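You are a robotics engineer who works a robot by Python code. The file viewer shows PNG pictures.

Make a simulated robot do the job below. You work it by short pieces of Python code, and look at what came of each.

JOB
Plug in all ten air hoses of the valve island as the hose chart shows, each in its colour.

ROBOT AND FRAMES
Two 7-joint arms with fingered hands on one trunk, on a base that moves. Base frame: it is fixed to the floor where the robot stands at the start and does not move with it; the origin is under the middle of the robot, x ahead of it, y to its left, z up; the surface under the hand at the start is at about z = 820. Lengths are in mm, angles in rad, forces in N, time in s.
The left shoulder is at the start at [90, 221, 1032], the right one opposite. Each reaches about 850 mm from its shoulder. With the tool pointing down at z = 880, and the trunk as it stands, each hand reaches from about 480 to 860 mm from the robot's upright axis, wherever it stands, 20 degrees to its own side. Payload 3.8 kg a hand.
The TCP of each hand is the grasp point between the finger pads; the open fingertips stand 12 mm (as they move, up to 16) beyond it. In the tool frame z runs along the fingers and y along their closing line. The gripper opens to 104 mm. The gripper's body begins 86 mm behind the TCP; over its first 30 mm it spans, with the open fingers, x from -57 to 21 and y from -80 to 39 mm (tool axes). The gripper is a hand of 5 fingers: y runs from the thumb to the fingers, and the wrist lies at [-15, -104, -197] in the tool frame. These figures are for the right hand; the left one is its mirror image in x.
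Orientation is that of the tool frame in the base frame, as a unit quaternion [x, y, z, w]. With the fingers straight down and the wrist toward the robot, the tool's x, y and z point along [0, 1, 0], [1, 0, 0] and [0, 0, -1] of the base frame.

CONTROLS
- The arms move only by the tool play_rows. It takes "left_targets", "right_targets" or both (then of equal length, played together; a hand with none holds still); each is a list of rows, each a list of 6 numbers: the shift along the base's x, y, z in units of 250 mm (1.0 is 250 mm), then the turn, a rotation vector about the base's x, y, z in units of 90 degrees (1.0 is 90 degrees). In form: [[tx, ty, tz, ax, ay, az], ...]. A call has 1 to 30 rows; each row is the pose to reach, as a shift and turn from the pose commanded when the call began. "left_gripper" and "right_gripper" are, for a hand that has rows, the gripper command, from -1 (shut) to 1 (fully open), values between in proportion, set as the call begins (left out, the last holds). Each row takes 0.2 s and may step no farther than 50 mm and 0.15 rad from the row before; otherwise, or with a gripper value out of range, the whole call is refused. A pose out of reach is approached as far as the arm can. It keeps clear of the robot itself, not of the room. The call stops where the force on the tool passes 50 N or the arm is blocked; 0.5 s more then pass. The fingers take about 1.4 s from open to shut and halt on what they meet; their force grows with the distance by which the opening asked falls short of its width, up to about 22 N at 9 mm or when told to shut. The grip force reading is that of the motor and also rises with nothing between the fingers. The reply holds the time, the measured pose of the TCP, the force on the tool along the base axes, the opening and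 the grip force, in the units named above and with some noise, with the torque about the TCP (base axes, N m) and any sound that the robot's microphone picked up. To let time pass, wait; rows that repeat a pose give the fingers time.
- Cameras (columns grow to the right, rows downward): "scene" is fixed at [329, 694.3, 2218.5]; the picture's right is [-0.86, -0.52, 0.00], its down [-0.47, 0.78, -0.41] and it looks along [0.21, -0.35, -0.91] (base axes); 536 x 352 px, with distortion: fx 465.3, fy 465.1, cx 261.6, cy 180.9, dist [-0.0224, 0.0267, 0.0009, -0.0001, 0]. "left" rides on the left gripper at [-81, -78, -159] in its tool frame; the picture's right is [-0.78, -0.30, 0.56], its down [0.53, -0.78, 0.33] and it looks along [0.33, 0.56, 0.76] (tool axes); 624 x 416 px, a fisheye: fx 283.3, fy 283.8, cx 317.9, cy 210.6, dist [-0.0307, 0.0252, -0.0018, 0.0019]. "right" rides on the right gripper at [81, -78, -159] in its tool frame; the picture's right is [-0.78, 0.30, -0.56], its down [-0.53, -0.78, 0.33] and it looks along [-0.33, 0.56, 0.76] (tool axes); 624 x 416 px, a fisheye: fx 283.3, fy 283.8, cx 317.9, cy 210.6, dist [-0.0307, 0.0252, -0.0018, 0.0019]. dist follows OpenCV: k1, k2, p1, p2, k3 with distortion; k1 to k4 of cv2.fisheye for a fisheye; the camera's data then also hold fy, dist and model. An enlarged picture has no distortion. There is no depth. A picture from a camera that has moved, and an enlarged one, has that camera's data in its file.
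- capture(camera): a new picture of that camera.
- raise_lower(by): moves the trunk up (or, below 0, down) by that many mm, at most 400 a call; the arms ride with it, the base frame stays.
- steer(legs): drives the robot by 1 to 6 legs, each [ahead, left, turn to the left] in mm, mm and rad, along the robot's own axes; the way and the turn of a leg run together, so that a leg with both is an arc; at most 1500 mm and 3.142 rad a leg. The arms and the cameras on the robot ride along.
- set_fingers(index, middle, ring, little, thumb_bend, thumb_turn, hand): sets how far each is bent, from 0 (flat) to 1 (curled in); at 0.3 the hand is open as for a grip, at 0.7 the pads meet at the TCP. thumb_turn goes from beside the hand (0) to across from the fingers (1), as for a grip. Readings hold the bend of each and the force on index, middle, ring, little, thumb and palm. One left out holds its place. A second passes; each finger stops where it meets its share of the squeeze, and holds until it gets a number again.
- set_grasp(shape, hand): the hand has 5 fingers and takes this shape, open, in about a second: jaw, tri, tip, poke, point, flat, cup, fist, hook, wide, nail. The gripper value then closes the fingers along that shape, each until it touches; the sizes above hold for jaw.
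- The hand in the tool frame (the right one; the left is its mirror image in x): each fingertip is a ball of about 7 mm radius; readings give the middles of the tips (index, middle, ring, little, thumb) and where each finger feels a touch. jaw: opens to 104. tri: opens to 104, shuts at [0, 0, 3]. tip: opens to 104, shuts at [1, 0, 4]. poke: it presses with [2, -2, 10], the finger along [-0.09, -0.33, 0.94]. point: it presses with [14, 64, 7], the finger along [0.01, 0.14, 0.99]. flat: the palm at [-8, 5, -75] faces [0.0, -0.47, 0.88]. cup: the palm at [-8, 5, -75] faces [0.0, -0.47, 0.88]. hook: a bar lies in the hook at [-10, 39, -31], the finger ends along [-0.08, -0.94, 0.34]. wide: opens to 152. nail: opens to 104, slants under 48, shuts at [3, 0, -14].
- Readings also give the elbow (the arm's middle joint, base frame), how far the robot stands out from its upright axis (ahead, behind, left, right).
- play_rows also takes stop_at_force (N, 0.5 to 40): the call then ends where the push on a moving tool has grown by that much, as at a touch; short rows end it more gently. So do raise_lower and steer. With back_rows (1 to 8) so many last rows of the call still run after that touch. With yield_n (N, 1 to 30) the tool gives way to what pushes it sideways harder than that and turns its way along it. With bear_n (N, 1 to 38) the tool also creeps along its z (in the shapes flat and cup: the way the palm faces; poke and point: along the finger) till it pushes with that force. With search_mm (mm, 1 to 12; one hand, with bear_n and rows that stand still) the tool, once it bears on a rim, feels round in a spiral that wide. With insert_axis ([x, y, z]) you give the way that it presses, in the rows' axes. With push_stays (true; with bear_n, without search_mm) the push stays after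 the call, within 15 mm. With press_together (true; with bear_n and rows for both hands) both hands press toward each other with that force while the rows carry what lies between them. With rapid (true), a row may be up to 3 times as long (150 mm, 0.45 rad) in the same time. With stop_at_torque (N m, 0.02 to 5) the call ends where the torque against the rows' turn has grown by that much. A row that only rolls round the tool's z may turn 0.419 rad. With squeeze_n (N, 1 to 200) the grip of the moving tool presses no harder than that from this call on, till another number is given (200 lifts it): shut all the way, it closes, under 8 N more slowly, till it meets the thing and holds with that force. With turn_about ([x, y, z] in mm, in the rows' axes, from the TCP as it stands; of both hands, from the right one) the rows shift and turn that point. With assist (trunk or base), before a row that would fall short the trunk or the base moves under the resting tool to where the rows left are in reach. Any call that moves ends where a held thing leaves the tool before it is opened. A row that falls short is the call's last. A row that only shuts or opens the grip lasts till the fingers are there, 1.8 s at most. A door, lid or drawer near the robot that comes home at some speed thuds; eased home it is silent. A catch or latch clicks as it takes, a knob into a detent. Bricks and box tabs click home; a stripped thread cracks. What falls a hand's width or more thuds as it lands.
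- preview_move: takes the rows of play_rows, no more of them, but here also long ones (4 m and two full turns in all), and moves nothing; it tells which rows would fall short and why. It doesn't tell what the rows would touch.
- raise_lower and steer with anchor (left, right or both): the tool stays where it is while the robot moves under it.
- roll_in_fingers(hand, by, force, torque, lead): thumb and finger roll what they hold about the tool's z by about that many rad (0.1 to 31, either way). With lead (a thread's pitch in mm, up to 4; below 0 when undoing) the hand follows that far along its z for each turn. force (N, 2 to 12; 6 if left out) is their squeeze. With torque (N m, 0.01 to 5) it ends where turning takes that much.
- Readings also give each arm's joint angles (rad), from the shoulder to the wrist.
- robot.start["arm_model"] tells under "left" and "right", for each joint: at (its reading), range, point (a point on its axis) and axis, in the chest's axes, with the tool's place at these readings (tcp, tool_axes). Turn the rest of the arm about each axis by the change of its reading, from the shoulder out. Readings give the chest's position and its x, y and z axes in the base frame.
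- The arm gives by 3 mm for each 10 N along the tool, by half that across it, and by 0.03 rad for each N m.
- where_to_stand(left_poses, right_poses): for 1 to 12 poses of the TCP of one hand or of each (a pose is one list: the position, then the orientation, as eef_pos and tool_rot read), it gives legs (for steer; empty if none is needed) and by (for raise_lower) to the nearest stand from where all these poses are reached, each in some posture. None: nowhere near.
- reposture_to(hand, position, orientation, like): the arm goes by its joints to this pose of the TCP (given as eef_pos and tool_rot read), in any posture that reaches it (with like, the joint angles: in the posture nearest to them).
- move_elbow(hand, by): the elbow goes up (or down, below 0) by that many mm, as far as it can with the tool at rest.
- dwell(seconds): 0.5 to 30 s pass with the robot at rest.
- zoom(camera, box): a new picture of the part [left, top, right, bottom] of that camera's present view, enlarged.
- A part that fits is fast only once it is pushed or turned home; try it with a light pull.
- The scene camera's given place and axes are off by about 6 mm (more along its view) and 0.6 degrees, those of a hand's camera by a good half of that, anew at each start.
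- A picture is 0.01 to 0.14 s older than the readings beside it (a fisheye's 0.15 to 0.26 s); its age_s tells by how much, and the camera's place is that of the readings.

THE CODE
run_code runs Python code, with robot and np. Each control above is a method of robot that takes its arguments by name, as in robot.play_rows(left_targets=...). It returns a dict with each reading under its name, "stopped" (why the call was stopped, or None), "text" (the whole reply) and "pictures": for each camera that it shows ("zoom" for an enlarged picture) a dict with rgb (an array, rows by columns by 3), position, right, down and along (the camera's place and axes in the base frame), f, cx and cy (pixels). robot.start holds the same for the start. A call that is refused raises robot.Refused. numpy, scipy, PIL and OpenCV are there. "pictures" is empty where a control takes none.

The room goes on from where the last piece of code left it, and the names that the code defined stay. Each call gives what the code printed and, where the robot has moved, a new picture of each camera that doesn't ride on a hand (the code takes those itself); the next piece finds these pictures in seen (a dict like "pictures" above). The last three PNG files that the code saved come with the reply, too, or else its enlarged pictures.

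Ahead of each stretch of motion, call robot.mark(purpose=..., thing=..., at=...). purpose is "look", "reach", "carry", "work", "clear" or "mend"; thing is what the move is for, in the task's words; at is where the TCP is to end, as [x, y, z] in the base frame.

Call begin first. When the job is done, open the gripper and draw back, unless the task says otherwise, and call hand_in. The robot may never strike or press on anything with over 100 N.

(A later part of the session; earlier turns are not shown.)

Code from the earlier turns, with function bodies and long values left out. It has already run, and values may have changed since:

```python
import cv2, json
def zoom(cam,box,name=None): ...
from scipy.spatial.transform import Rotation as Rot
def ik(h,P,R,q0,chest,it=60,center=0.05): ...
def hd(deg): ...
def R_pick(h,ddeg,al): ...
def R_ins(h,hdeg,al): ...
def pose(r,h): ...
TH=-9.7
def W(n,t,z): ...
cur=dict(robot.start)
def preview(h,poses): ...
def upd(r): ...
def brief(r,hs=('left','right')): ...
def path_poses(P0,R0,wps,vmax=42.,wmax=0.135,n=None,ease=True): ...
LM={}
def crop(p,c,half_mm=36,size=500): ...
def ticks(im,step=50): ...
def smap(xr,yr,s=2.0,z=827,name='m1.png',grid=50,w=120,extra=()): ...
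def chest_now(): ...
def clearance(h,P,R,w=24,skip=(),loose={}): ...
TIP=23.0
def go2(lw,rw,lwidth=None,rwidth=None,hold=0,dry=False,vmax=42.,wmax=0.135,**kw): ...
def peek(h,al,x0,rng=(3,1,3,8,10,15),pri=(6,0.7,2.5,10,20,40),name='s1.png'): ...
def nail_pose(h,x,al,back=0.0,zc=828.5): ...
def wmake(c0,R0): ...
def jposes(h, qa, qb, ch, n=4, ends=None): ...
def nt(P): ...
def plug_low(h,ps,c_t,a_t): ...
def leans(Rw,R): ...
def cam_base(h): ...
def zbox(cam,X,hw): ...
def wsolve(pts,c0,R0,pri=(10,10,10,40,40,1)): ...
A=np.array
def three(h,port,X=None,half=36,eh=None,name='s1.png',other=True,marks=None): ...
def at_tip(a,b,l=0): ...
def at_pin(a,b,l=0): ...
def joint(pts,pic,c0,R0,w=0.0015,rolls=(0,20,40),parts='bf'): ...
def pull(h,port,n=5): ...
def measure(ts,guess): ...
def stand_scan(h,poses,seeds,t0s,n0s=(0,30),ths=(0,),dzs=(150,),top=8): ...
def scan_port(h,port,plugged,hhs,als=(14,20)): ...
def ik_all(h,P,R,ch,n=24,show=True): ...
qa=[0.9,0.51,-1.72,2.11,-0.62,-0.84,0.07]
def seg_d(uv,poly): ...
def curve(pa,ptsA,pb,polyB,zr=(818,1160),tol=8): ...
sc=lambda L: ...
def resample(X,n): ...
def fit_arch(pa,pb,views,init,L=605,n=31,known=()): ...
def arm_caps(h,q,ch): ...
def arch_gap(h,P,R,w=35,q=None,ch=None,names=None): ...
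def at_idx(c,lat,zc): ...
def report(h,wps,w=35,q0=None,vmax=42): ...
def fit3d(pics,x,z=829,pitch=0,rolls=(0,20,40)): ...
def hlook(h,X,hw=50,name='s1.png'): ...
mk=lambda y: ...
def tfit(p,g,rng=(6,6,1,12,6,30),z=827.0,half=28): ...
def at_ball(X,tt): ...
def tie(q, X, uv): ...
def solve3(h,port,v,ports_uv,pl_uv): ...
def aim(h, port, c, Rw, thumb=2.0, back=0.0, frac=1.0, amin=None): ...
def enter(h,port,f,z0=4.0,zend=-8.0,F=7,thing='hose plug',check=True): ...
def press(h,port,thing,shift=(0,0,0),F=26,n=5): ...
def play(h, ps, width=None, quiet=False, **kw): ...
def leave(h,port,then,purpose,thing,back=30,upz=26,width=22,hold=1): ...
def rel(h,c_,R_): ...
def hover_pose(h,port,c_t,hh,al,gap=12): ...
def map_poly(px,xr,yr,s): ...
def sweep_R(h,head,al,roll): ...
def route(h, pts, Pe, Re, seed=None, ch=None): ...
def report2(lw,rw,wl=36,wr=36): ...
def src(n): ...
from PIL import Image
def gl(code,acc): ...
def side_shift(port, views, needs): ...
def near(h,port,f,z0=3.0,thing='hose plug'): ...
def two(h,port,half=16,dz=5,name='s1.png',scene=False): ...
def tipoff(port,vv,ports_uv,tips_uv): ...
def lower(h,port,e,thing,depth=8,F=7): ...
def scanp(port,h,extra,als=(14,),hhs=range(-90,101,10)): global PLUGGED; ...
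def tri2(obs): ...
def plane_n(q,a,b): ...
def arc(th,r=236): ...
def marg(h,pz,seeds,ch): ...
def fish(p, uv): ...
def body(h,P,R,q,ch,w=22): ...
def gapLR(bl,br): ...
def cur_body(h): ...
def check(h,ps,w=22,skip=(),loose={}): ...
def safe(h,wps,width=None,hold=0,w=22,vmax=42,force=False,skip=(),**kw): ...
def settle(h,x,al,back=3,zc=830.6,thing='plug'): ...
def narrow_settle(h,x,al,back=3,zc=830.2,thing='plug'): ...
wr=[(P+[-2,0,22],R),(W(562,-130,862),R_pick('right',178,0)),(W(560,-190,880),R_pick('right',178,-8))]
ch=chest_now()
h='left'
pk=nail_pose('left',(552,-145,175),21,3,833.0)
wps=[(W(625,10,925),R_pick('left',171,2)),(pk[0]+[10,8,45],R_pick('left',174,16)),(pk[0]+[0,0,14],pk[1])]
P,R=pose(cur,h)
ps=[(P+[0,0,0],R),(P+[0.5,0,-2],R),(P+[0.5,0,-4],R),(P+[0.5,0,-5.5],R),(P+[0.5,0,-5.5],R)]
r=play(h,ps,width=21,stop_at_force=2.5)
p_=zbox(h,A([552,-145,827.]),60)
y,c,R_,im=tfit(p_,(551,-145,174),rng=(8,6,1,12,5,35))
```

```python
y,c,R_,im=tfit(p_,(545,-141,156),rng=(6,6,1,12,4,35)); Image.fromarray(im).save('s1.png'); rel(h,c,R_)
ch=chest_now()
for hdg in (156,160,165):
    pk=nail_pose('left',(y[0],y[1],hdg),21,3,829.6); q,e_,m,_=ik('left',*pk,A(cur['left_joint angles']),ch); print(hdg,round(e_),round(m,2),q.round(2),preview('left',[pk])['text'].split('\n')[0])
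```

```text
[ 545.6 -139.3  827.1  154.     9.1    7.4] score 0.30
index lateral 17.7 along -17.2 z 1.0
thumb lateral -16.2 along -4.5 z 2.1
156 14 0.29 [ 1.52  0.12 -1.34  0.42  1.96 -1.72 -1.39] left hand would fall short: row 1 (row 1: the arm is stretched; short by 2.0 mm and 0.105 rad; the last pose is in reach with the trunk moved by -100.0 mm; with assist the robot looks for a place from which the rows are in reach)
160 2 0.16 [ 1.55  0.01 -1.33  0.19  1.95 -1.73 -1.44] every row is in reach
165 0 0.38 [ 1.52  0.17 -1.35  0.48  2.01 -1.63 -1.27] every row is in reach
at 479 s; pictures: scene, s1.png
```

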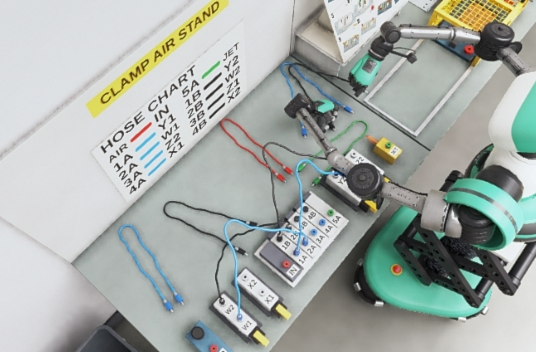

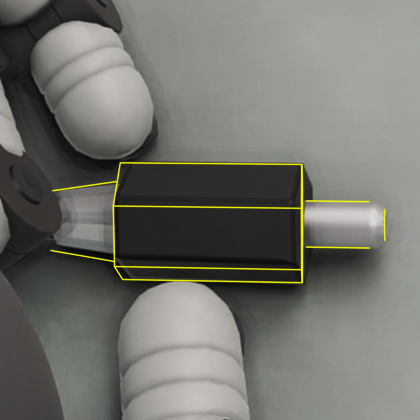

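```python
pk=nail_pose('left',(545.6,-139.6,163),20,2.5,829.2); P,R=pose(cur,h); print(pk[0].round(1))
ps=path_poses(P,R,[(P+(pk[0]-P)*0.5+[0,0,1.5],Rot.from_matrix([R,pk[1]]).mean().as_matrix()),pk],vmax=6,wmax=0.08,ease=False)
r=play(h,ps+[pk])
p_=zbox(h,A([546,-140,827.]),60); y,c,R_,im=tfit(p_,(545.6,-139.3,156),rng=(5,5,1,12,4,35))
Image.fromarray(np.hstack([im,cv2.resize(p_['rgb'],(420,420),interpolation=cv2.INTER_AREA)])).save('s1.png'); rel(h,c,R_)
```

```text
[ 544.8 -140.4  814.9]
t 480.3 stopped None
  left pos [544.5, -139.9, 813.5] F [-0.6, -0.6, -0.1] w 21.5 ff [0.0, 0.1, 0.0, 0.0, 0.4, 0.1] q [1.47, 0.16, -1.17, 0.49, 1.83, -1.67, -1.28]
  > right_touch: [[2.5, 5.8, -14.9], -, -, -, [2.8, -7.8, -15.2]]
  > left joints allow a turn about the tool's z of: [0.0, -2.618]
  > stops so far: 2
[ 545.3 -139.9  826.9  152.2    3.5   -6.1] score 0.26
index lateral 17.2 along -4.4 z 0.3
thumb lateral -18.5 along 0.8 z 1.1
at 481 s; pictures: scene, s1.png
```

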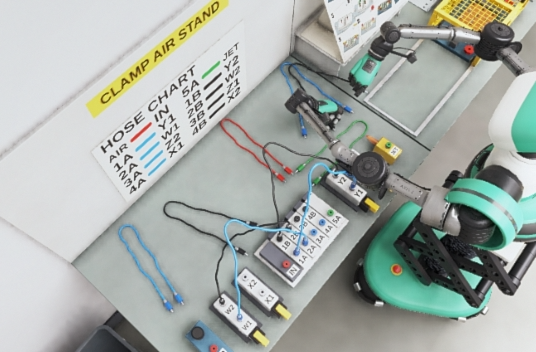

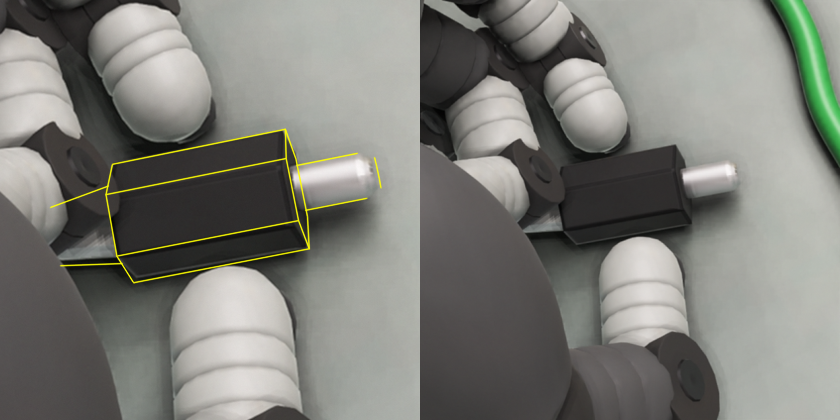

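```python
r=upd(robot.play_rows(left_targets=[[0.7/250,-0.3/250,0.7/250,0,0,0]]*7,left_gripper=-1)); brief(r,['left']); print(r['left_finger_force'])
cL,aL,xL=peek('left',20,(2,0,-2,0,0,0),rng=(4,2,4,15,15,30))
```

```text
t 483.2 stopped None
  left pos [546.4, -140.3, 815.0] F [0.7, -0.2, 3.1] w 9.8 ff [19.7, 0.0, 0.0, 0.0, 18.4, 0.0] q [1.48, 0.15, -1.17, 0.47, 1.83, -1.67, -1.29]
  > left_mean force: [-0.04, -0.1, 1.49]
  > left_touch: [[-2.1, 7.4, -10.8], -, -, -, [-5.1, -7.9, -11.5]]
  > right_mean force: [0.02, -0.03, -0.1]
  > right_touch: [[3.1, 6.0, -14.6], -, -, -, [2.8, -7.7, -15.1]]
  > left joints allow a turn about the tool's z of: [0.0, -2.618]
  > stops so far: 2
22.4
in hand [  2.    0.4  -1.6  -2.6   2.2 -14.9] score 0.28 centre [ -4.5  -0.3 -10.4] axis [-0.925 -0.045  0.378] alpha 22.2
at 483 s; pictures: scene, s1.png
```

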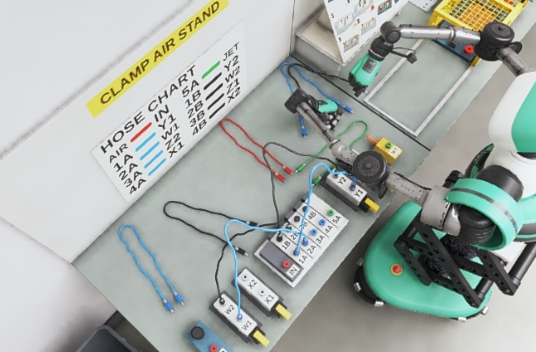

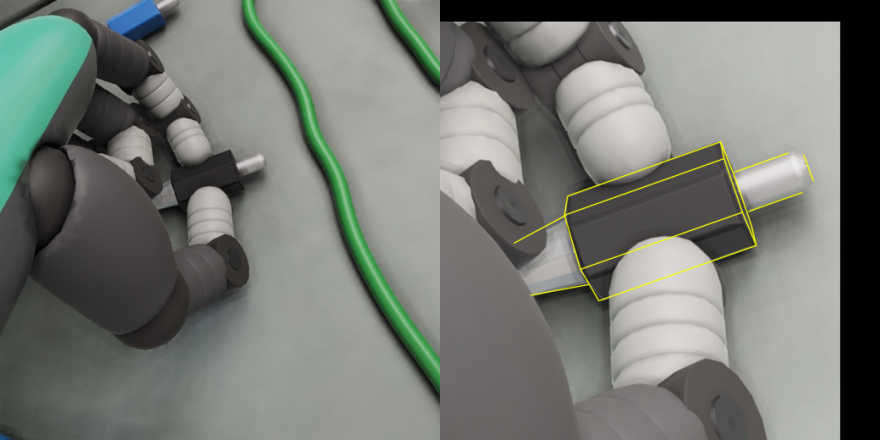

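```python
Pl,Rl=pose(cur,'left'); Pr,Rr0=pose(cur,'right')
wl=[(Pl+[-1,0,22],Rl),(W(535,-35,878),R_pick('left',170,8))]
wr=[(W(535,-215,882),R_pick('right',178,-8))]
robot.mark(purpose='carry',thing='black hose (both ends) to 3B and Z1',at=[float(v) for v in LM['3B']+[0,0,40]])
r=go2(wl,wr,vmax=30)
if not r['stopped']:
    r=upd(robot.raise_lower(by=160)); brief(r)
print(nt(cur['left_eef_pos']),nt(cur['right_eef_pos']))
cL=A([-4.3,-0.7,-10.0]); cR=A([4.2,-1.0,-12.5])
HL=hover_pose('left','3B',cL,50,19,gap=14); HR=hover_pose('right','Z1',cR,0,9,gap=14)
Li=lambda hh:R_ins('left',TH+hh,19); Ri=lambda hh:R_ins('right',TH+hh,9)
wl=route('left',[(W(490,-25,1030),0.5)],W(420,5,1005),Li(0),seed=qa)
wl+=[(W(352,70,972),Li(15)),(W(340,150,952),Li(35)),(W(378,238,942),Li(50)),(HL[0]-hd(TH+50)*25+[0,0,6],HL[1]),HL]
wr=route('right',[(W(490,-230,1030),0.5)],W(420,-240,1000),Ri(0),seed=qa)
wr+=[(W(360,-170,965),Ri(0)),(W(345,-70,945),Ri(0))]
check('left',path_poses(*pose(cur,'left'),wl),w=10); check('right',path_poses(*pose(cur,'right'),wr),w=10)
r=go2(wl,wr,dry=True,hold=1)
```

```text
t 484.7 stopped None
  left pos [520.4, -124.7, 877.7] F [-0.7, -1.1, 0.2] w 9.0 ff [18.4, 0.0, 0.0, 0.0, 16.5, 0.0] q [1.42, 0.6, -1.16, 1.32, 1.84, -1.41, -0.9]
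  right pos [491.0, -302.8, 881.9] F [-0.4, -0.2, -0.4] w 8.2 ff [18.0, 0.1, 0.0, 0.1, 17.7, 0.0] q [1.53, 0.76, -1.35, 1.54, 1.88, -1.17, -1.09]
  > left_touch: [[-1.8, 6.2, -10.6], -, -, -, [-4.7, -8.2, -11.6]]
  > right_touch: [[3.1, 5.6, -14.9], -, -, -, [3.9, -7.6, -15.5]]
  > left joints allow a turn about the tool's z of: [1.047, -3.84]
  > right joints allow a turn about the tool's z of: [3.665, -2.094]
  > stops so far: 2
t 487.5 stopped None
  left pos [520.9, -125.0, 1035.2] F [-0.7, -0.2, 0.0] w 9.5 ff [8.1, 0.0, 0.0, 0.0, 6.8, 0.0] q [1.13, 0.32, -0.73, 1.01, 1.44, -1.65, -1.03]
  right pos [491.8, -302.6, 1040.3] F [0.1, 0.4, -0.1] w 8.2 ff [18.0, 0.0, 0.0, 0.0, 17.7, 0.0] q [1.07, 0.48, -0.8, 1.29, 1.49, -1.48, -1.17]
  > left_touch: [[-1.1, 6.0, -9.9], -, -, -, [-3.4, -7.7, -11.9]]
  > right_touch: [[3.5, 5.9, -14.9], -, -, -, [4.0, -7.8, -14.8]]
  > stops so far: 2
[535, -35, 1035] [536, -215, 1040]
left end [ 0.81  1.31 -1.48  2.33 -0.73 -0.43  0.43] 0 0.18
right end [ 0.7   1.23 -1.48  2.26 -1.13 -0.55  0.6 ] 0 0.25
other (77, 'idx', 'idx', 5) | fixed [(21.1, 'hY1', 'idx', 21), (25.3, 'P2A', 'thumb', 26), (25.3, 'P2B', 'thumb', 26)] | arches [(17, 'B3', 'idx', [371, 118, 955], 21), (25, 'B2', 'thumb', [370, 351, 931], 26)] | 27 rows every row is in reach
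other (84, 'idx', 'idx', 1) | fixed [(57.7, 'cJET', 'thumb', 21), (64.0, 'JET', 'thumb', 21), (72.5, 'Z', 'idx', 21)] | arches [(147, 'B3', 'idx', [367, 116, 933], 21), (182, 'K3', 'idx', [431, 115, 918], 21)] | 22 rows every row is in reach
27 rows: ['every row is in reach']
at 488 s; pictures: scene
```

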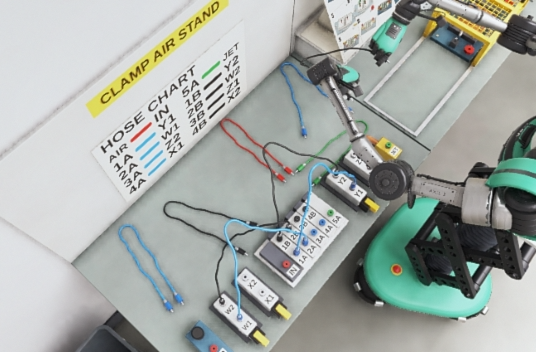

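```python
r=go2(wl[:4],wr)
cL2,aL,xL=peek('left',15,(2,0,-3,0,0,0),rng=(4,2,4,25,35,30),name='s1.png')
z_=zoom('scene',[250,40,500,290]); Image.fromarray(z_['rgb']).resize((1000,int(1000*z_['rgb'].shape[0]/z_['rgb'].shape[1])),Image.LANCZOS).save('s2.png')
```

```text
t 493.8 stopped None
  left pos [360.5, 90.8, 955.2] F [0.5, -0.7, -0.2] w 7.7 ff [8.1, 0.0, 0.0, 0.0, 9.3, 0.0] q [-0.03, 1.44, -1.03, 2.42, -0.99, -1.07, 0.65]
  right pos [328.4, -127.7, 945.6] F [0.4, 0.4, 0.3] w 7.7 ff [18.8, 0.1, 0.0, 0.0, 18.7, 0.0] q [0.33, 0.63, -1.41, 2.09, -1.07, -0.74, 0.06]
  > left_touch: [[-2.3, 4.8, -9.9], -, -, -, [-2.9, -8.1, -9.0]]
  > right_touch: [[4.3, 6.3, -14.9], -, -, -, [3.1, -8.1, -14.6]]
  > left joints allow a turn about the tool's z of: [0.349, -2.443]
  > right joints allow a turn about the tool's z of: [2.443, -2.618]
  > stops so far: 2
in hand [ 2.1 -0.8 -4.5  3.5 -4.8 -1.1] score 0.37 centre [-4.  -1.5 -7.6] axis [-0.983  0.061  0.176] alpha 10.1
at 494 s; pictures: scene, s1.png, s2.png
```

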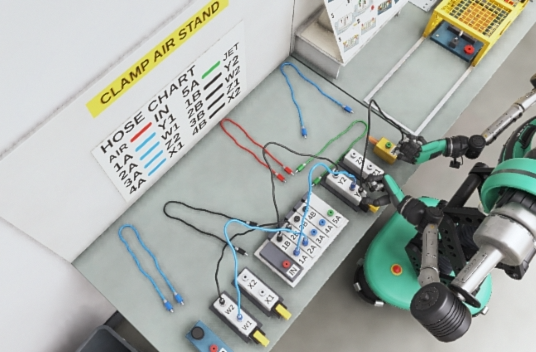

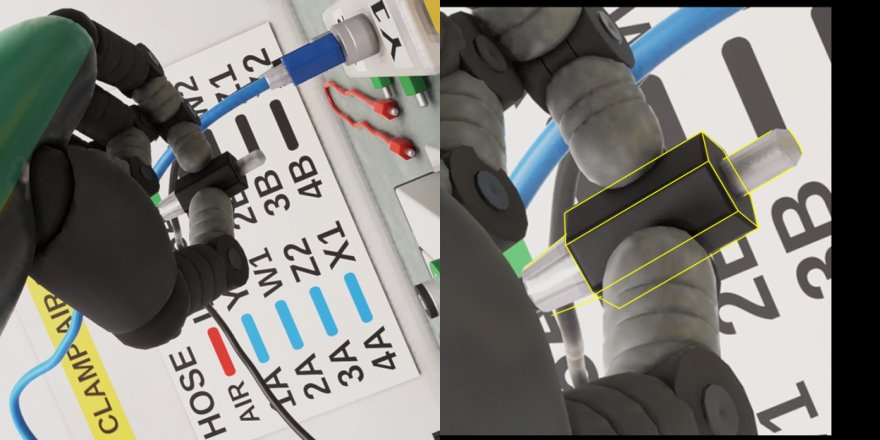

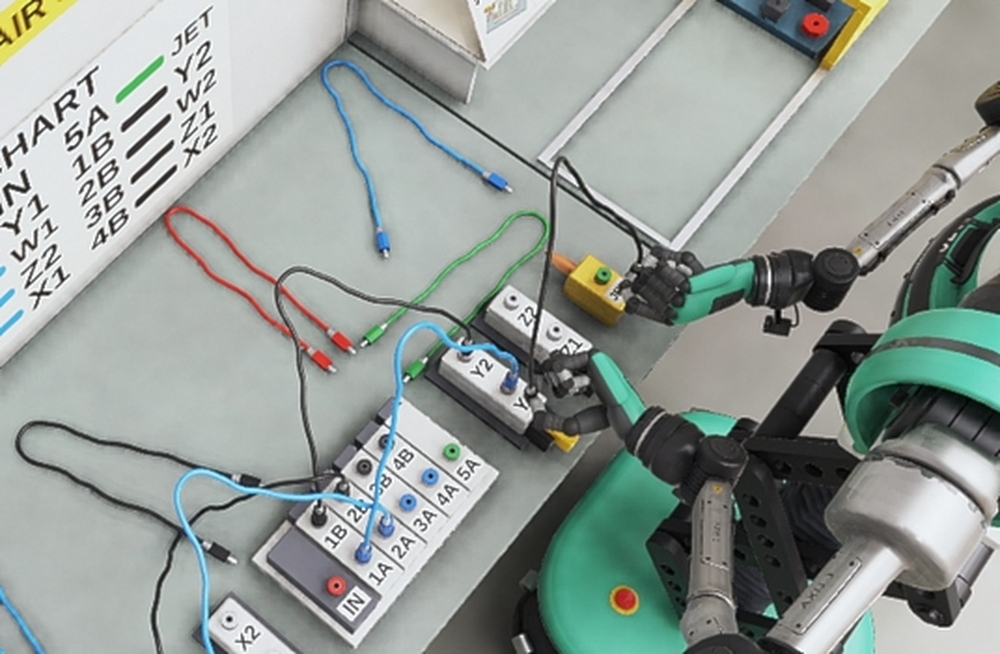

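```python
cL=A([-4.0,-1.2,-7.6]); HL=hover_pose('left','3B',cL,50,14,gap=15); Li=lambda hh:R_ins('left',TH+hh,15)
wl=[(W(378,238,944),Li(48)),(HL[0]-hd(TH+50)*25+[0,0,6],HL[1]),HL]
r=safe('left',wl,w=10,vmax=28,hold=1)
v3=three('left','3B',LM['3B']+[0,0,22],half=38,name='s1.png')
```

```text
other (115, 'palm', 'idx', 0) | fixed [(21.1, 'hY1', 'idx', 1), (26.9, 'P2A', 'thumb', 8), (28.3, 'P2B', 'thumb', 8)] | arches [(15, 'B3', 'idx', [371, 118, 955], 1), (27, 'B2', 'thumb', [370, 351, 931], 8)] | 10 rows every row is in reach
t 496.8 stopped None
  left pos [486.0, 236.8, 924.4] F [-0.4, -0.2, -0.6] w 7.8 ff [9.5, 0.0, 0.1, 0.1, 9.7, 0.1] q [0.15, 1.38, -0.97, 1.96, -0.87, -0.95, 0.84]
  > left_touch: [[-4.0, 6.1, -8.3], -, -, -, [-4.1, -8.4, -8.6]]
  > right_touch: [[3.8, 6.2, -14.0], -, -, -, [4.9, -7.3, -14.5]]
  > left joints allow a turn about the tool's z of: [2.793, -3.142]
  > stops so far: 2
at 499 s; pictures: scene, s1.png
```

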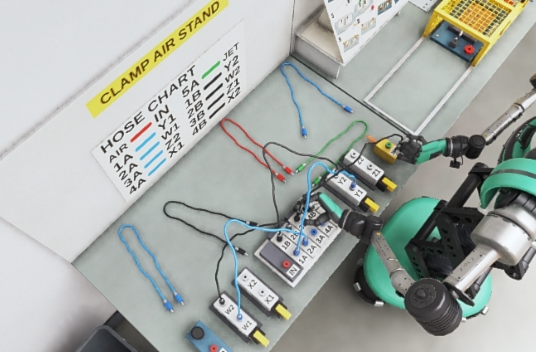

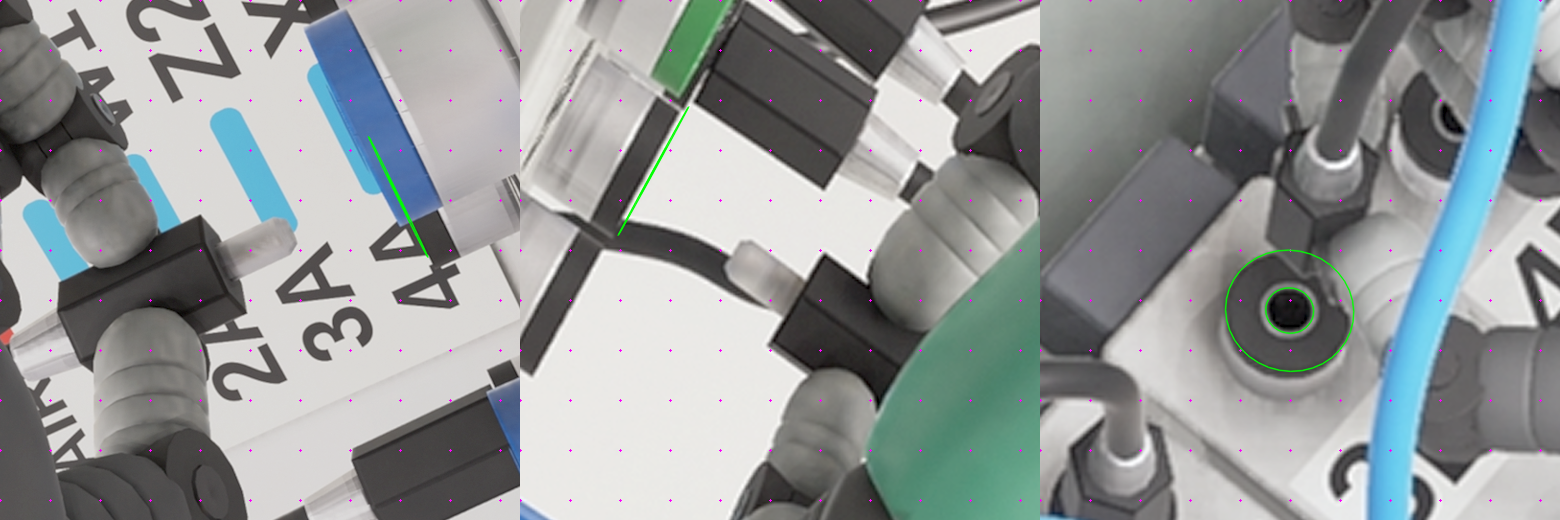

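```python
cw,Rw=solve3('left','3B',v3,[(404,206),(127,164),(250,311)],[[(296,232),(222,263),None,(18,362)],[(210,258),(280,302),None,None],[None,None,None,(295,158)]])
P,R=pose(cur,'left'); print('in tool',(R.T@(cw-P)).round(1),'alpha',np.degrees(np.arcsin((R.T@Rw[:,0])[2])).round(1))
for fr in (1.0,0.5):
    f=aim('left','3B',cw,Rw,thumb=1.0,frac=fr); print(fr,clearance('left',*f(-11),8,skip=('3B',))[:3],clearance('left',*f(-11),22,skip=('3B',))[:2])
```

```text
res [-2.   0.3  0.4  0.9  0.5  1.1 -0.3  0.2 -1.8 -1.3  0.4 -1.5]
cam shifts [array([ 0.5, -1.6,  0.2]), array([ 0.2, -0.2,  1.2]), array([ 0.2, -0.1,  0. ])]
lean fwd,left [-3.8, 2.9] tip-port d,left,z [ 0.5 -4.  16.7]
in tool [-3.5  1.4 -9.3] alpha 17.8
1.0 [(7.9, 'c3A', 'thumb'), (9.3, 'c4B', 'idx'), (16.6, 'c4A', 'thumb')] [(7.9, 'c3A', 'thumb'), (9.8, 'c4B', 'idx')]
0.5 [(5.4, 'c3A', 'thumb'), (9.0, 'c4B', 'idx'), (14.2, 'c4A', 'thumb')] [(5.4, 'c3A', 'thumb'), (9.4, 'c4B', 'idx')]
at 499 s; pictures: none, as the robot has not moved
```

```python
f=aim('left','3B',cw,Rw,thumb=1.0,frac=1.0)
r=near('left','3B',f,thing='black hose plug')
X=LM['3B']+[0,0,7]
vv=[crop(q,X,20,600) for q in (zbox('left',X,34),zbox('right',X,22),zbox('scene',X,20))]
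Image.fromarray(np.hstack([ticks((255*(q['rgb']/255.)**0.6).astype(np.uint8)) for q in vv])).save('s1.png')
```

```text
clear [(7.9, 'c3A', 'thumb', 3), (9.8, 'c4B', 'idx', 3), (16.6, 'c4A', 'thumb', 3)]
t 500.4 stopped None
  left pos [483.6, 237.8, 908.7] F [1.0, 0.5, -0.2] w 8.3 ff [10.8, 0.1, 0.1, 0.0, 10.6, 0.0] q [0.16, 1.39, -0.97, 1.95, -0.8, -0.89, 0.81]
  > left_touch: [[-2.3, 6.1, -9.4], -, -, -, [-2.6, -8.5, -10.1]]
  > right_touch: [[3.9, 6.0, -14.5], -, -, -, [3.6, -8.5, -15.3]]
  > left joints allow a turn about the tool's z of: [3.665, -3.316]
  > stops so far: 2
at 502 s; pictures: scene, s1.png
```

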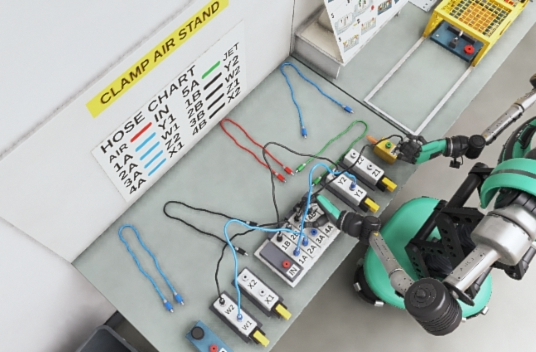

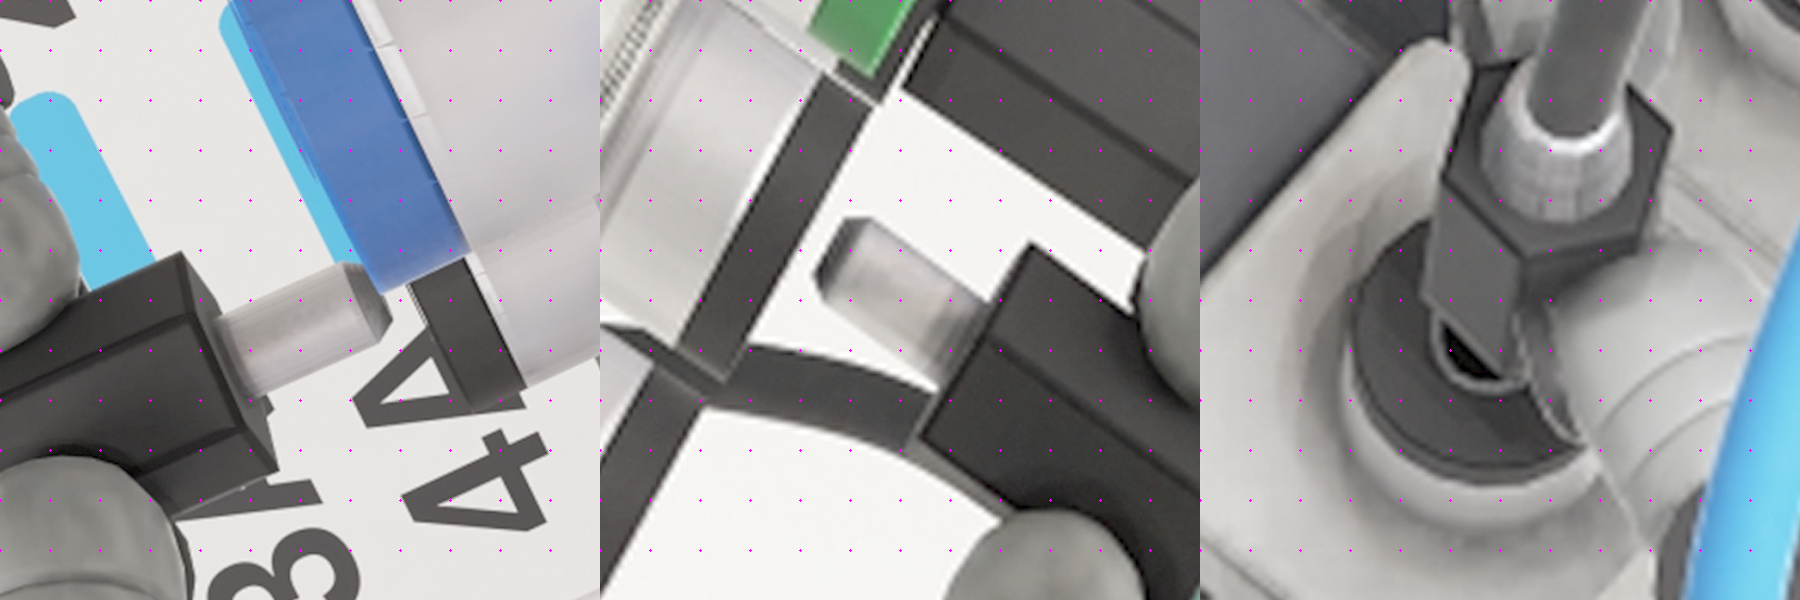

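```python
cw,Rw=solve3('left','3B',vv,[(409,281),(202,239),(280,346)],[[(381,293),(235,362),None,None],[(231,247),(368,338),None,None],[None,None,None,(366,117)]])
e=cw+TIP*Rw[:,0]-LM['3B']; print(e.round(2))
if np.hypot(e[0],e[1])<2.5:
    r=lower('left','3B',e,'black hose plug')
    vv=[crop(q,X,22,600) for q in (zbox('left',X,36),zbox('right',X,22),zbox('scene',X,20))]
    Image.fromarray(np.hstack([ticks((255*(q['rgb']/255.)**0.6).astype(np.uint8)) for q in vv])).save('s1.png')
```

```text
res [ 0.9 -0.5 -0.4  0.4 -0.5 -0.4  0.9  0.8  0.   0. ]
cam shifts [array([ 0.5, -1.9,  0.1]), array([-0.3,  0.2,  0.5]), array([-0.3, -1. ,  0.3])]
lean fwd,left [-1.2, 0.8] tip-port d,left,z [-1.1  0.4  1.8]
[-1.1  -0.38  1.76]
t 504.1 stopped None
  left pos [485.3, 239.8, 902.3] F [0.3, -0.1, 6.5] w 9.0 ff [17.0, 0.0, 0.0, 0.0, 16.3, 0.0] q [0.16, 1.36, -0.97, 1.92, -0.83, -0.88, 0.83]
  > left_touch: [[-3.5, 5.7, -9.1], -, -, -, [-4.9, -9.2, -9.4]]
  > right_touch: [[4.1, 6.2, -14.2], -, -, -, [4.2, -7.8, -15.5]]
  > left joints allow a turn about the tool's z of: [3.665, -3.142]
  > stops so far: 2
tip depth -4.6
at 506 s; pictures: scene, s1.png
```

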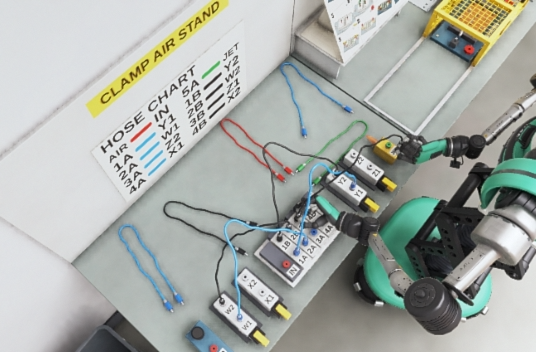

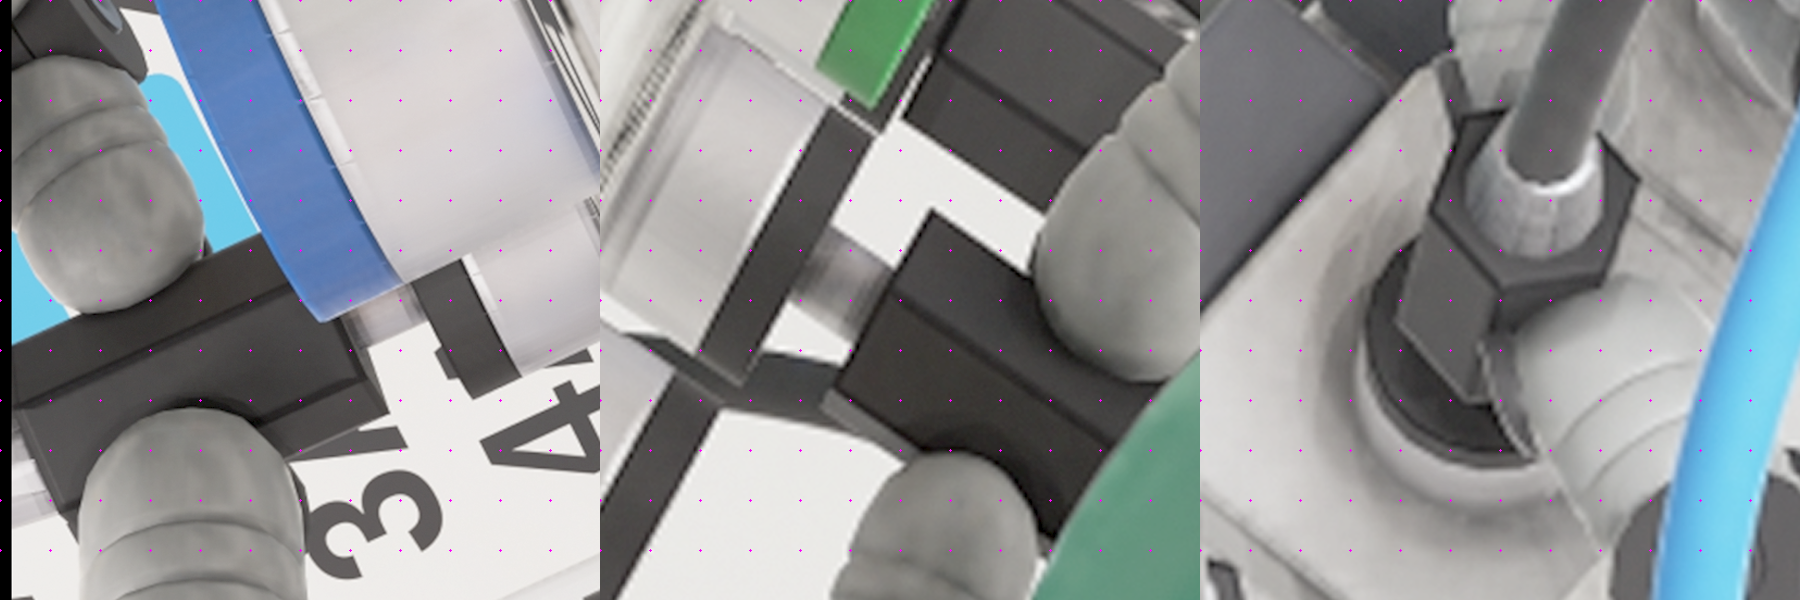

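```python
ok=press('left','3B','black hose plug'); print(ok)
vv=[crop(q,X,22,600) for q in (zbox('left',X,36),zbox('right',X,22),zbox('scene',X,20))]
Image.fromarray(np.hstack([ticks((255*(q['rgb']/255.)**0.6).astype(np.uint8)) for q in vv])).save('s1.png')
cR2,aR,xR=peek('right',9,(2,0,-1,0,0,0),rng=(4,2,4,20,25,35),name='s2.png')
```

```text
t 508.1 stopped None
  left pos [485.5, 238.7, 892.3] F [-1.4, 1.4, 17.7] w 8.4 ff [21.1, 0.0, 0.1, 0.0, 23.5, 0.0] q [0.15, 1.32, -0.98, 1.87, -0.86, -0.88, 0.84]
  > left_mean force: [-0.97, 0.84, 13.89]
  > left_touch: [[-0.8, 5.9, -8.6], -, -, -, [0.5, -7.6, -11.1]]
  > right_mean force: [0.12, 0.11, -0.44]
  > right_touch: [[3.2, 5.5, -14.0], -, -, -, [4.0, -8.7, -15.0]]
  > left joints allow a turn about the tool's z of: [3.84, -2.967]
  > heard: snap
  > stops so far: 2
t 509.7 stopped None
  left pos [486.4, 239.7, 896.4] F [1.3, 0.1, -6.3] w 7.1 ff [19.7, 0.0, 0.0, 0.1, 19.6, 0.1] q [0.15, 1.35, -0.97, 1.9, -0.84, -0.88, 0.83]
  > left_mean force: [1.64, 0.17, 0.02]
  > left_touch: [[-5.2, 7.4, -8.3], -, -, -, [-3.5, -8.2, -9.8]]
  > right_mean force: [0.08, 0.26, -0.22]
  > right_touch: [[2.5, 5.2, -14.3], -, -, -, [3.7, -8.3, -15.3]]
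  > left joints allow a turn about the tool's z of: [3.84, -3.142]
  > stops so far: 2
True
in hand [ 4.7  0.9  0.1  2.2 -3.2 30.2] score 0.39 centre [  7.9  -1.6 -11.8] axis [ 0.994 -0.039  0.101] alpha 5.8
at 514 s; pictures: scene, s1.png, s2.png
```

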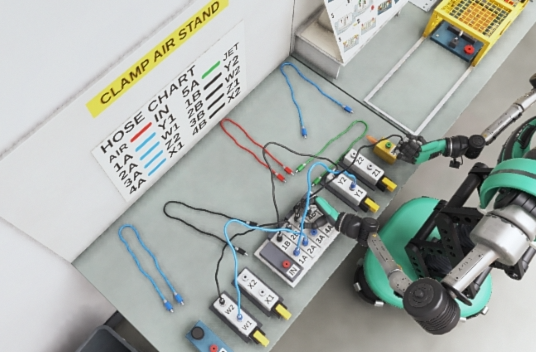

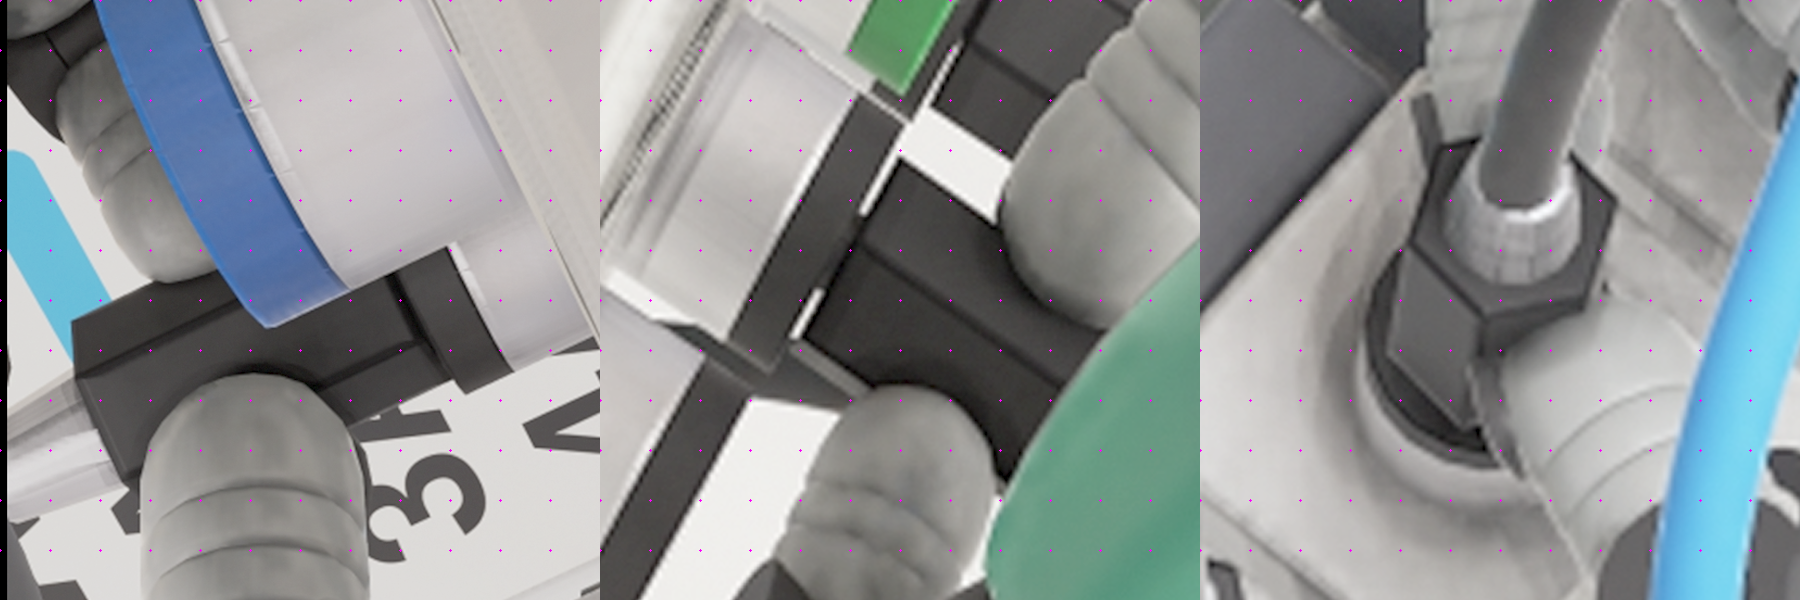

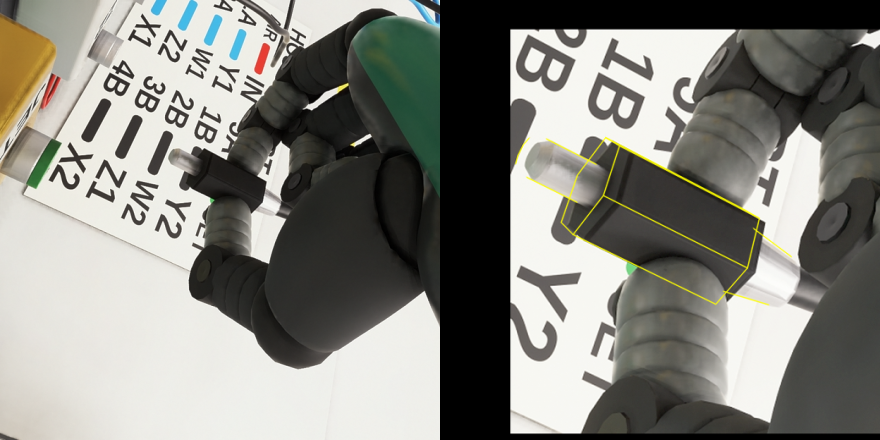

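```python
r=leave('left','3B',[],None,None,back=34,upz=30)
cR=A([6.5,-1.2,-12.0]); HR=hover_pose('right','Z1',cR,0,7,gap=14)
wl=[(W(365,255,938),R_ins('left',TH+42,17)),(W(335,235,935),R_ins('left',TH+20,14))]
wr=[(W(362,-15,938),HR[1]),HR]
okl=check('left',path_poses(*pose(cur,'left'),wl),w=22); okr=check('right',path_poses(*pose(cur,'right'),wr),w=10)
if okl and okr:
    robot.mark(purpose='carry',thing='black hose plug to Z1',at=[float(v) for v in HR[0]])
    r=go2(wl,wr,hold=1,vmax=28)
    v3=three('right','Z1',LM['Z1']+[0,0,22],half=38,name='s1.png')
```

```text
t 515.0 stopped None
  left pos [460.2, 217.3, 924.9] F [0.3, 0.4, 0.2] w 23.0 ff [0.0, 0.0, 0.0, 0.0, 0.0, 0.0] q [0.12, 1.43, -0.97, 2.08, -0.77, -0.98, 0.76]
  > right_touch: [[2.9, 5.4, -13.9], -, -, -, [2.0, -7.1, -14.5]]
  > left joints allow a turn about the tool's z of: [3.491, -3.316]
  > stops so far: 2
other (193, 'idx', 'idx', 3) | fixed [(39.9, 'c4A', 'thumb', 0), (43.6, 'c3A', 'thumb', 0), (45.5, 'c4B', 'idx', 0)] | arches [(52, 'B2', 'thumb', [370, 351, 931], 0), (54, 'B3', 'curl', [401, 162, 1028], 0)] | 6 rows every row is in reach
other (137, 'curl', 'flange', 2) | fixed [(32.0, 'cZ1', 'thumb', 2), (41.6, 'table', 'cam', 2), (42.4, 'Z', 'palm', 2)] | arches [(49, 'B3', 'idx', [367, 116, 925], 2), (90, 'K3', 'idx', [431, 115, 918], 2)] | 3 rows every row is in reach
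t 518.3 stopped None
  left pos [368.6, 174.8, 934.5] F [0.5, -0.5, 0.6] w 23.0 ff [0.0, 0.0, 0.0, 0.0, 0.0, 0.1] q [-0.07, 1.69, -1.11, 2.15, -1.57, -0.97, 1.29]
  right pos [375.5, -41.4, 925.1] F [-0.8, 1.2, -0.2] w 7.7 ff [18.3, 0.0, 0.1, 0.0, 18.4, 0.0] q [0.39, 0.29, -1.42, 1.74, -1.07, -0.74, 0.04]
  > right_touch: [[4.9, 5.6, -14.2], -, -, -, [3.7, -9.0, -14.0]]
  > left joints allow a turn about the tool's z of: [3.316, -3.84]
  > right joints allow a turn about the tool's z of: [1.571, -2.094]
  > stops so far: 2
at 519 s; pictures: scene, s1.png
```

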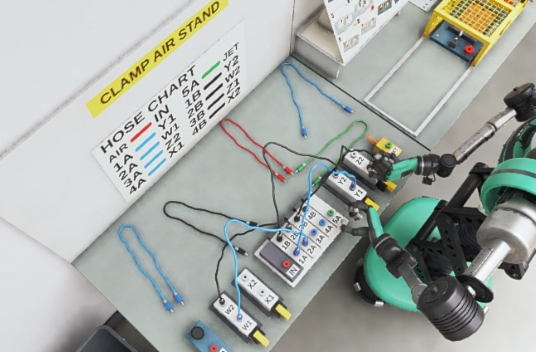

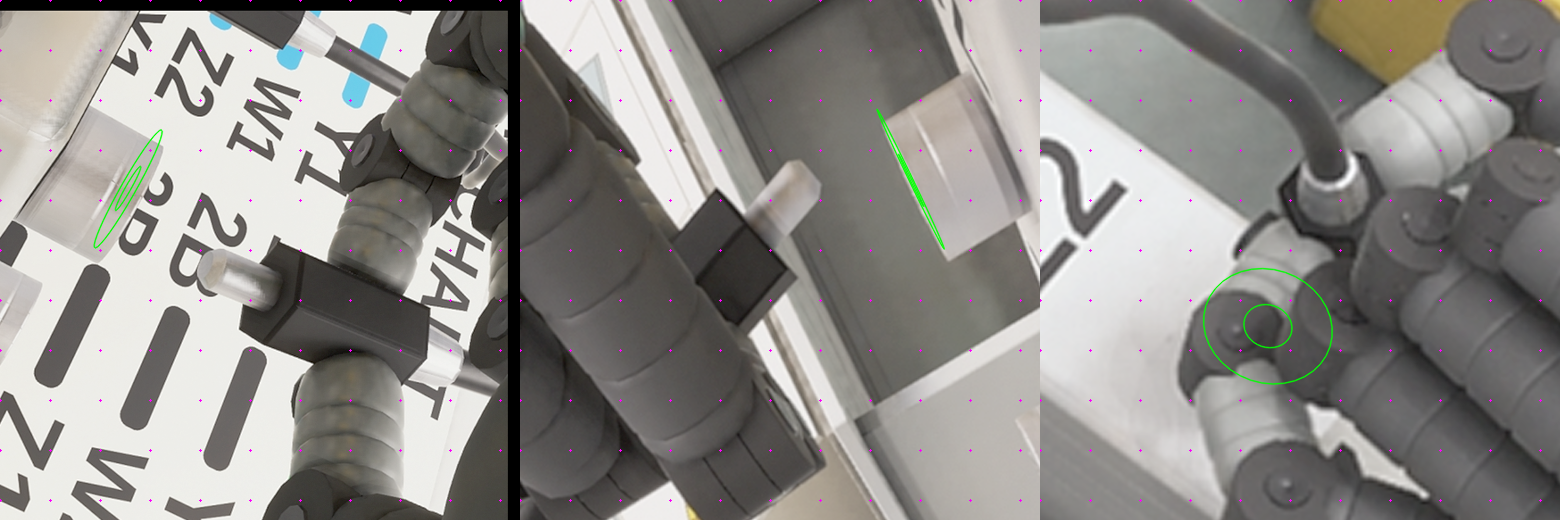

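```python
cw,Rw=solve3('right','Z1',v3,[(131,203),(395,190),None],[[(207,268),(272,293),(415,347),(453,364)],[(290,172),(240,228),None,None],[None,None,None,None]])
P,R=pose(cur,'right'); print('in tool',(R.T@(cw-P)).round(1),'alpha',np.degrees(np.arcsin((R.T@Rw[:,0])[2])).round(1))
for fr in (1.0,0.75,0.5,0.25):
    f=aim('right','Z1',cw,Rw,thumb=1.0,frac=fr); print(fr,[clearance('right',*f(z_),8,skip=('Z1',))[:2] for z_ in (-3,-11)])
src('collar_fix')
```

```text
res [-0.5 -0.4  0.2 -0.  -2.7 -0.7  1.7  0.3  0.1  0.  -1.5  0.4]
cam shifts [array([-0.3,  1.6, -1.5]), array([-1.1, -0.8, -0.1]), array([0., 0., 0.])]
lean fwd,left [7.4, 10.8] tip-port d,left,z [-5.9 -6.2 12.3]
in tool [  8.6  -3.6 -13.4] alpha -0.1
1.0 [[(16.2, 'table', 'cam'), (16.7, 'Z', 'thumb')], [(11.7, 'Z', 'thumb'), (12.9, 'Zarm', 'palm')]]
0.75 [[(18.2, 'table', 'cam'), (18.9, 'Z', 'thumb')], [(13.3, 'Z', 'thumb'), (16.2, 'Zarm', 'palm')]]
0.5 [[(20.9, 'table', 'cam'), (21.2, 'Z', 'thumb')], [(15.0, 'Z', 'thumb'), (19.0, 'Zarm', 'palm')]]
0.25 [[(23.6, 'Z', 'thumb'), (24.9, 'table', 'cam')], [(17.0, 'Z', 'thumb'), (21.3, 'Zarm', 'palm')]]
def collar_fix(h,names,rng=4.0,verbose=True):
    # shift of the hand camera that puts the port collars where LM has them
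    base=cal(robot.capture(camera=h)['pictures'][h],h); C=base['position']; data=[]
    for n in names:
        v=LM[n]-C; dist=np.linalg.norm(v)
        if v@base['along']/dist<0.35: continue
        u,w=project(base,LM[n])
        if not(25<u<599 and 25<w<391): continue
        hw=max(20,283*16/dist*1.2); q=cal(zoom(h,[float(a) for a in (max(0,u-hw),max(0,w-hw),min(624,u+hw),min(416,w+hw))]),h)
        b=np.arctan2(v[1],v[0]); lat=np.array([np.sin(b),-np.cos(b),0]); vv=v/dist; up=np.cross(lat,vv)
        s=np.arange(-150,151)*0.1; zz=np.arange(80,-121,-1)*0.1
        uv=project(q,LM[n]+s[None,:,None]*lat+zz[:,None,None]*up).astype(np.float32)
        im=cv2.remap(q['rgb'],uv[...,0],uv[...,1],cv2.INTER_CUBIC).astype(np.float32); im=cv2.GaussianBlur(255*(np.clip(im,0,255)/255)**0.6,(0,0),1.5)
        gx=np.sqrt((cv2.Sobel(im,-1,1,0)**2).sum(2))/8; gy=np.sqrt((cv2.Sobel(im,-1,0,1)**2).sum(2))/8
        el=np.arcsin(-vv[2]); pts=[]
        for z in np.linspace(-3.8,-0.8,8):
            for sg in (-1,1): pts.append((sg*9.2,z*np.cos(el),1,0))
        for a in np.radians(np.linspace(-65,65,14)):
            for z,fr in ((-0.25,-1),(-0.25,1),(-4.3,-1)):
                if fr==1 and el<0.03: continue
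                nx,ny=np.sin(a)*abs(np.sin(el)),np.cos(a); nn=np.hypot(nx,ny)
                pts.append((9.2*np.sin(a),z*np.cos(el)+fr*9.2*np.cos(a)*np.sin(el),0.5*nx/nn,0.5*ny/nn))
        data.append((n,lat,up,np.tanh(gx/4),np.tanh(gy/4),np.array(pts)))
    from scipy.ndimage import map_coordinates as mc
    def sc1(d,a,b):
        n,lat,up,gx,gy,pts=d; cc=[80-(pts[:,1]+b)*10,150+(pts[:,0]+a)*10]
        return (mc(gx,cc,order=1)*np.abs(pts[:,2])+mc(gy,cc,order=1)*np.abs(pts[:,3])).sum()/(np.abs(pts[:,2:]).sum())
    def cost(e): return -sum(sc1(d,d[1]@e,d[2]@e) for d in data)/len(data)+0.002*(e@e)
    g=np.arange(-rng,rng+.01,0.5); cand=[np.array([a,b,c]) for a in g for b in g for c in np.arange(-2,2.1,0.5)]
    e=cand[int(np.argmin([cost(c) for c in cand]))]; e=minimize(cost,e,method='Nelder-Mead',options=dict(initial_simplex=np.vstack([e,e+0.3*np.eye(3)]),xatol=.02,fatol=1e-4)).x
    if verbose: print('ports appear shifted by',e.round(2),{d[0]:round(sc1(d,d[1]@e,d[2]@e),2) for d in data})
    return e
at 519 s; pictures: none, as the robot has not moved
```

```python
f=aim('right','Z1',cw,Rw,thumb=1.0,frac=1.0)
r=near('right','Z1',f,z0=3.5,thing='black hose plug')
X=LM['Z1']+[0,0,9]
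vv=[crop(q,X,24,720) for q in (zbox('right',X,44),zbox('left',X,28))]
Image.fromarray(np.hstack([ticks((255*(q['rgb']/255.)**0.6).astype(np.uint8)) for q in vv])).save('s1.png')
```

```text
clear [(11.7, 'Z', 'thumb', 5), (12.9, 'Zarm', 'palm', 5), (16.2, 'table', 'cam', 4)]
t 520.0 stopped None
  right pos [378.2, -42.7, 918.2] F [-0.2, -0.3, -0.5] w 7.5 ff [18.5, 0.1, 0.1, 0.0, 18.8, 0.0] q [0.39, 0.26, -1.47, 1.56, -1.58, -0.8, 0.6]
  > right_touch: [[4.6, 5.3, -14.3], -, -, -, [5.0, -7.1, -14.6]]
  > right joints allow a turn about the tool's z of: [1.047, -2.094]
  > stops so far: 2
at 521 s; pictures: scene, s1.png
```

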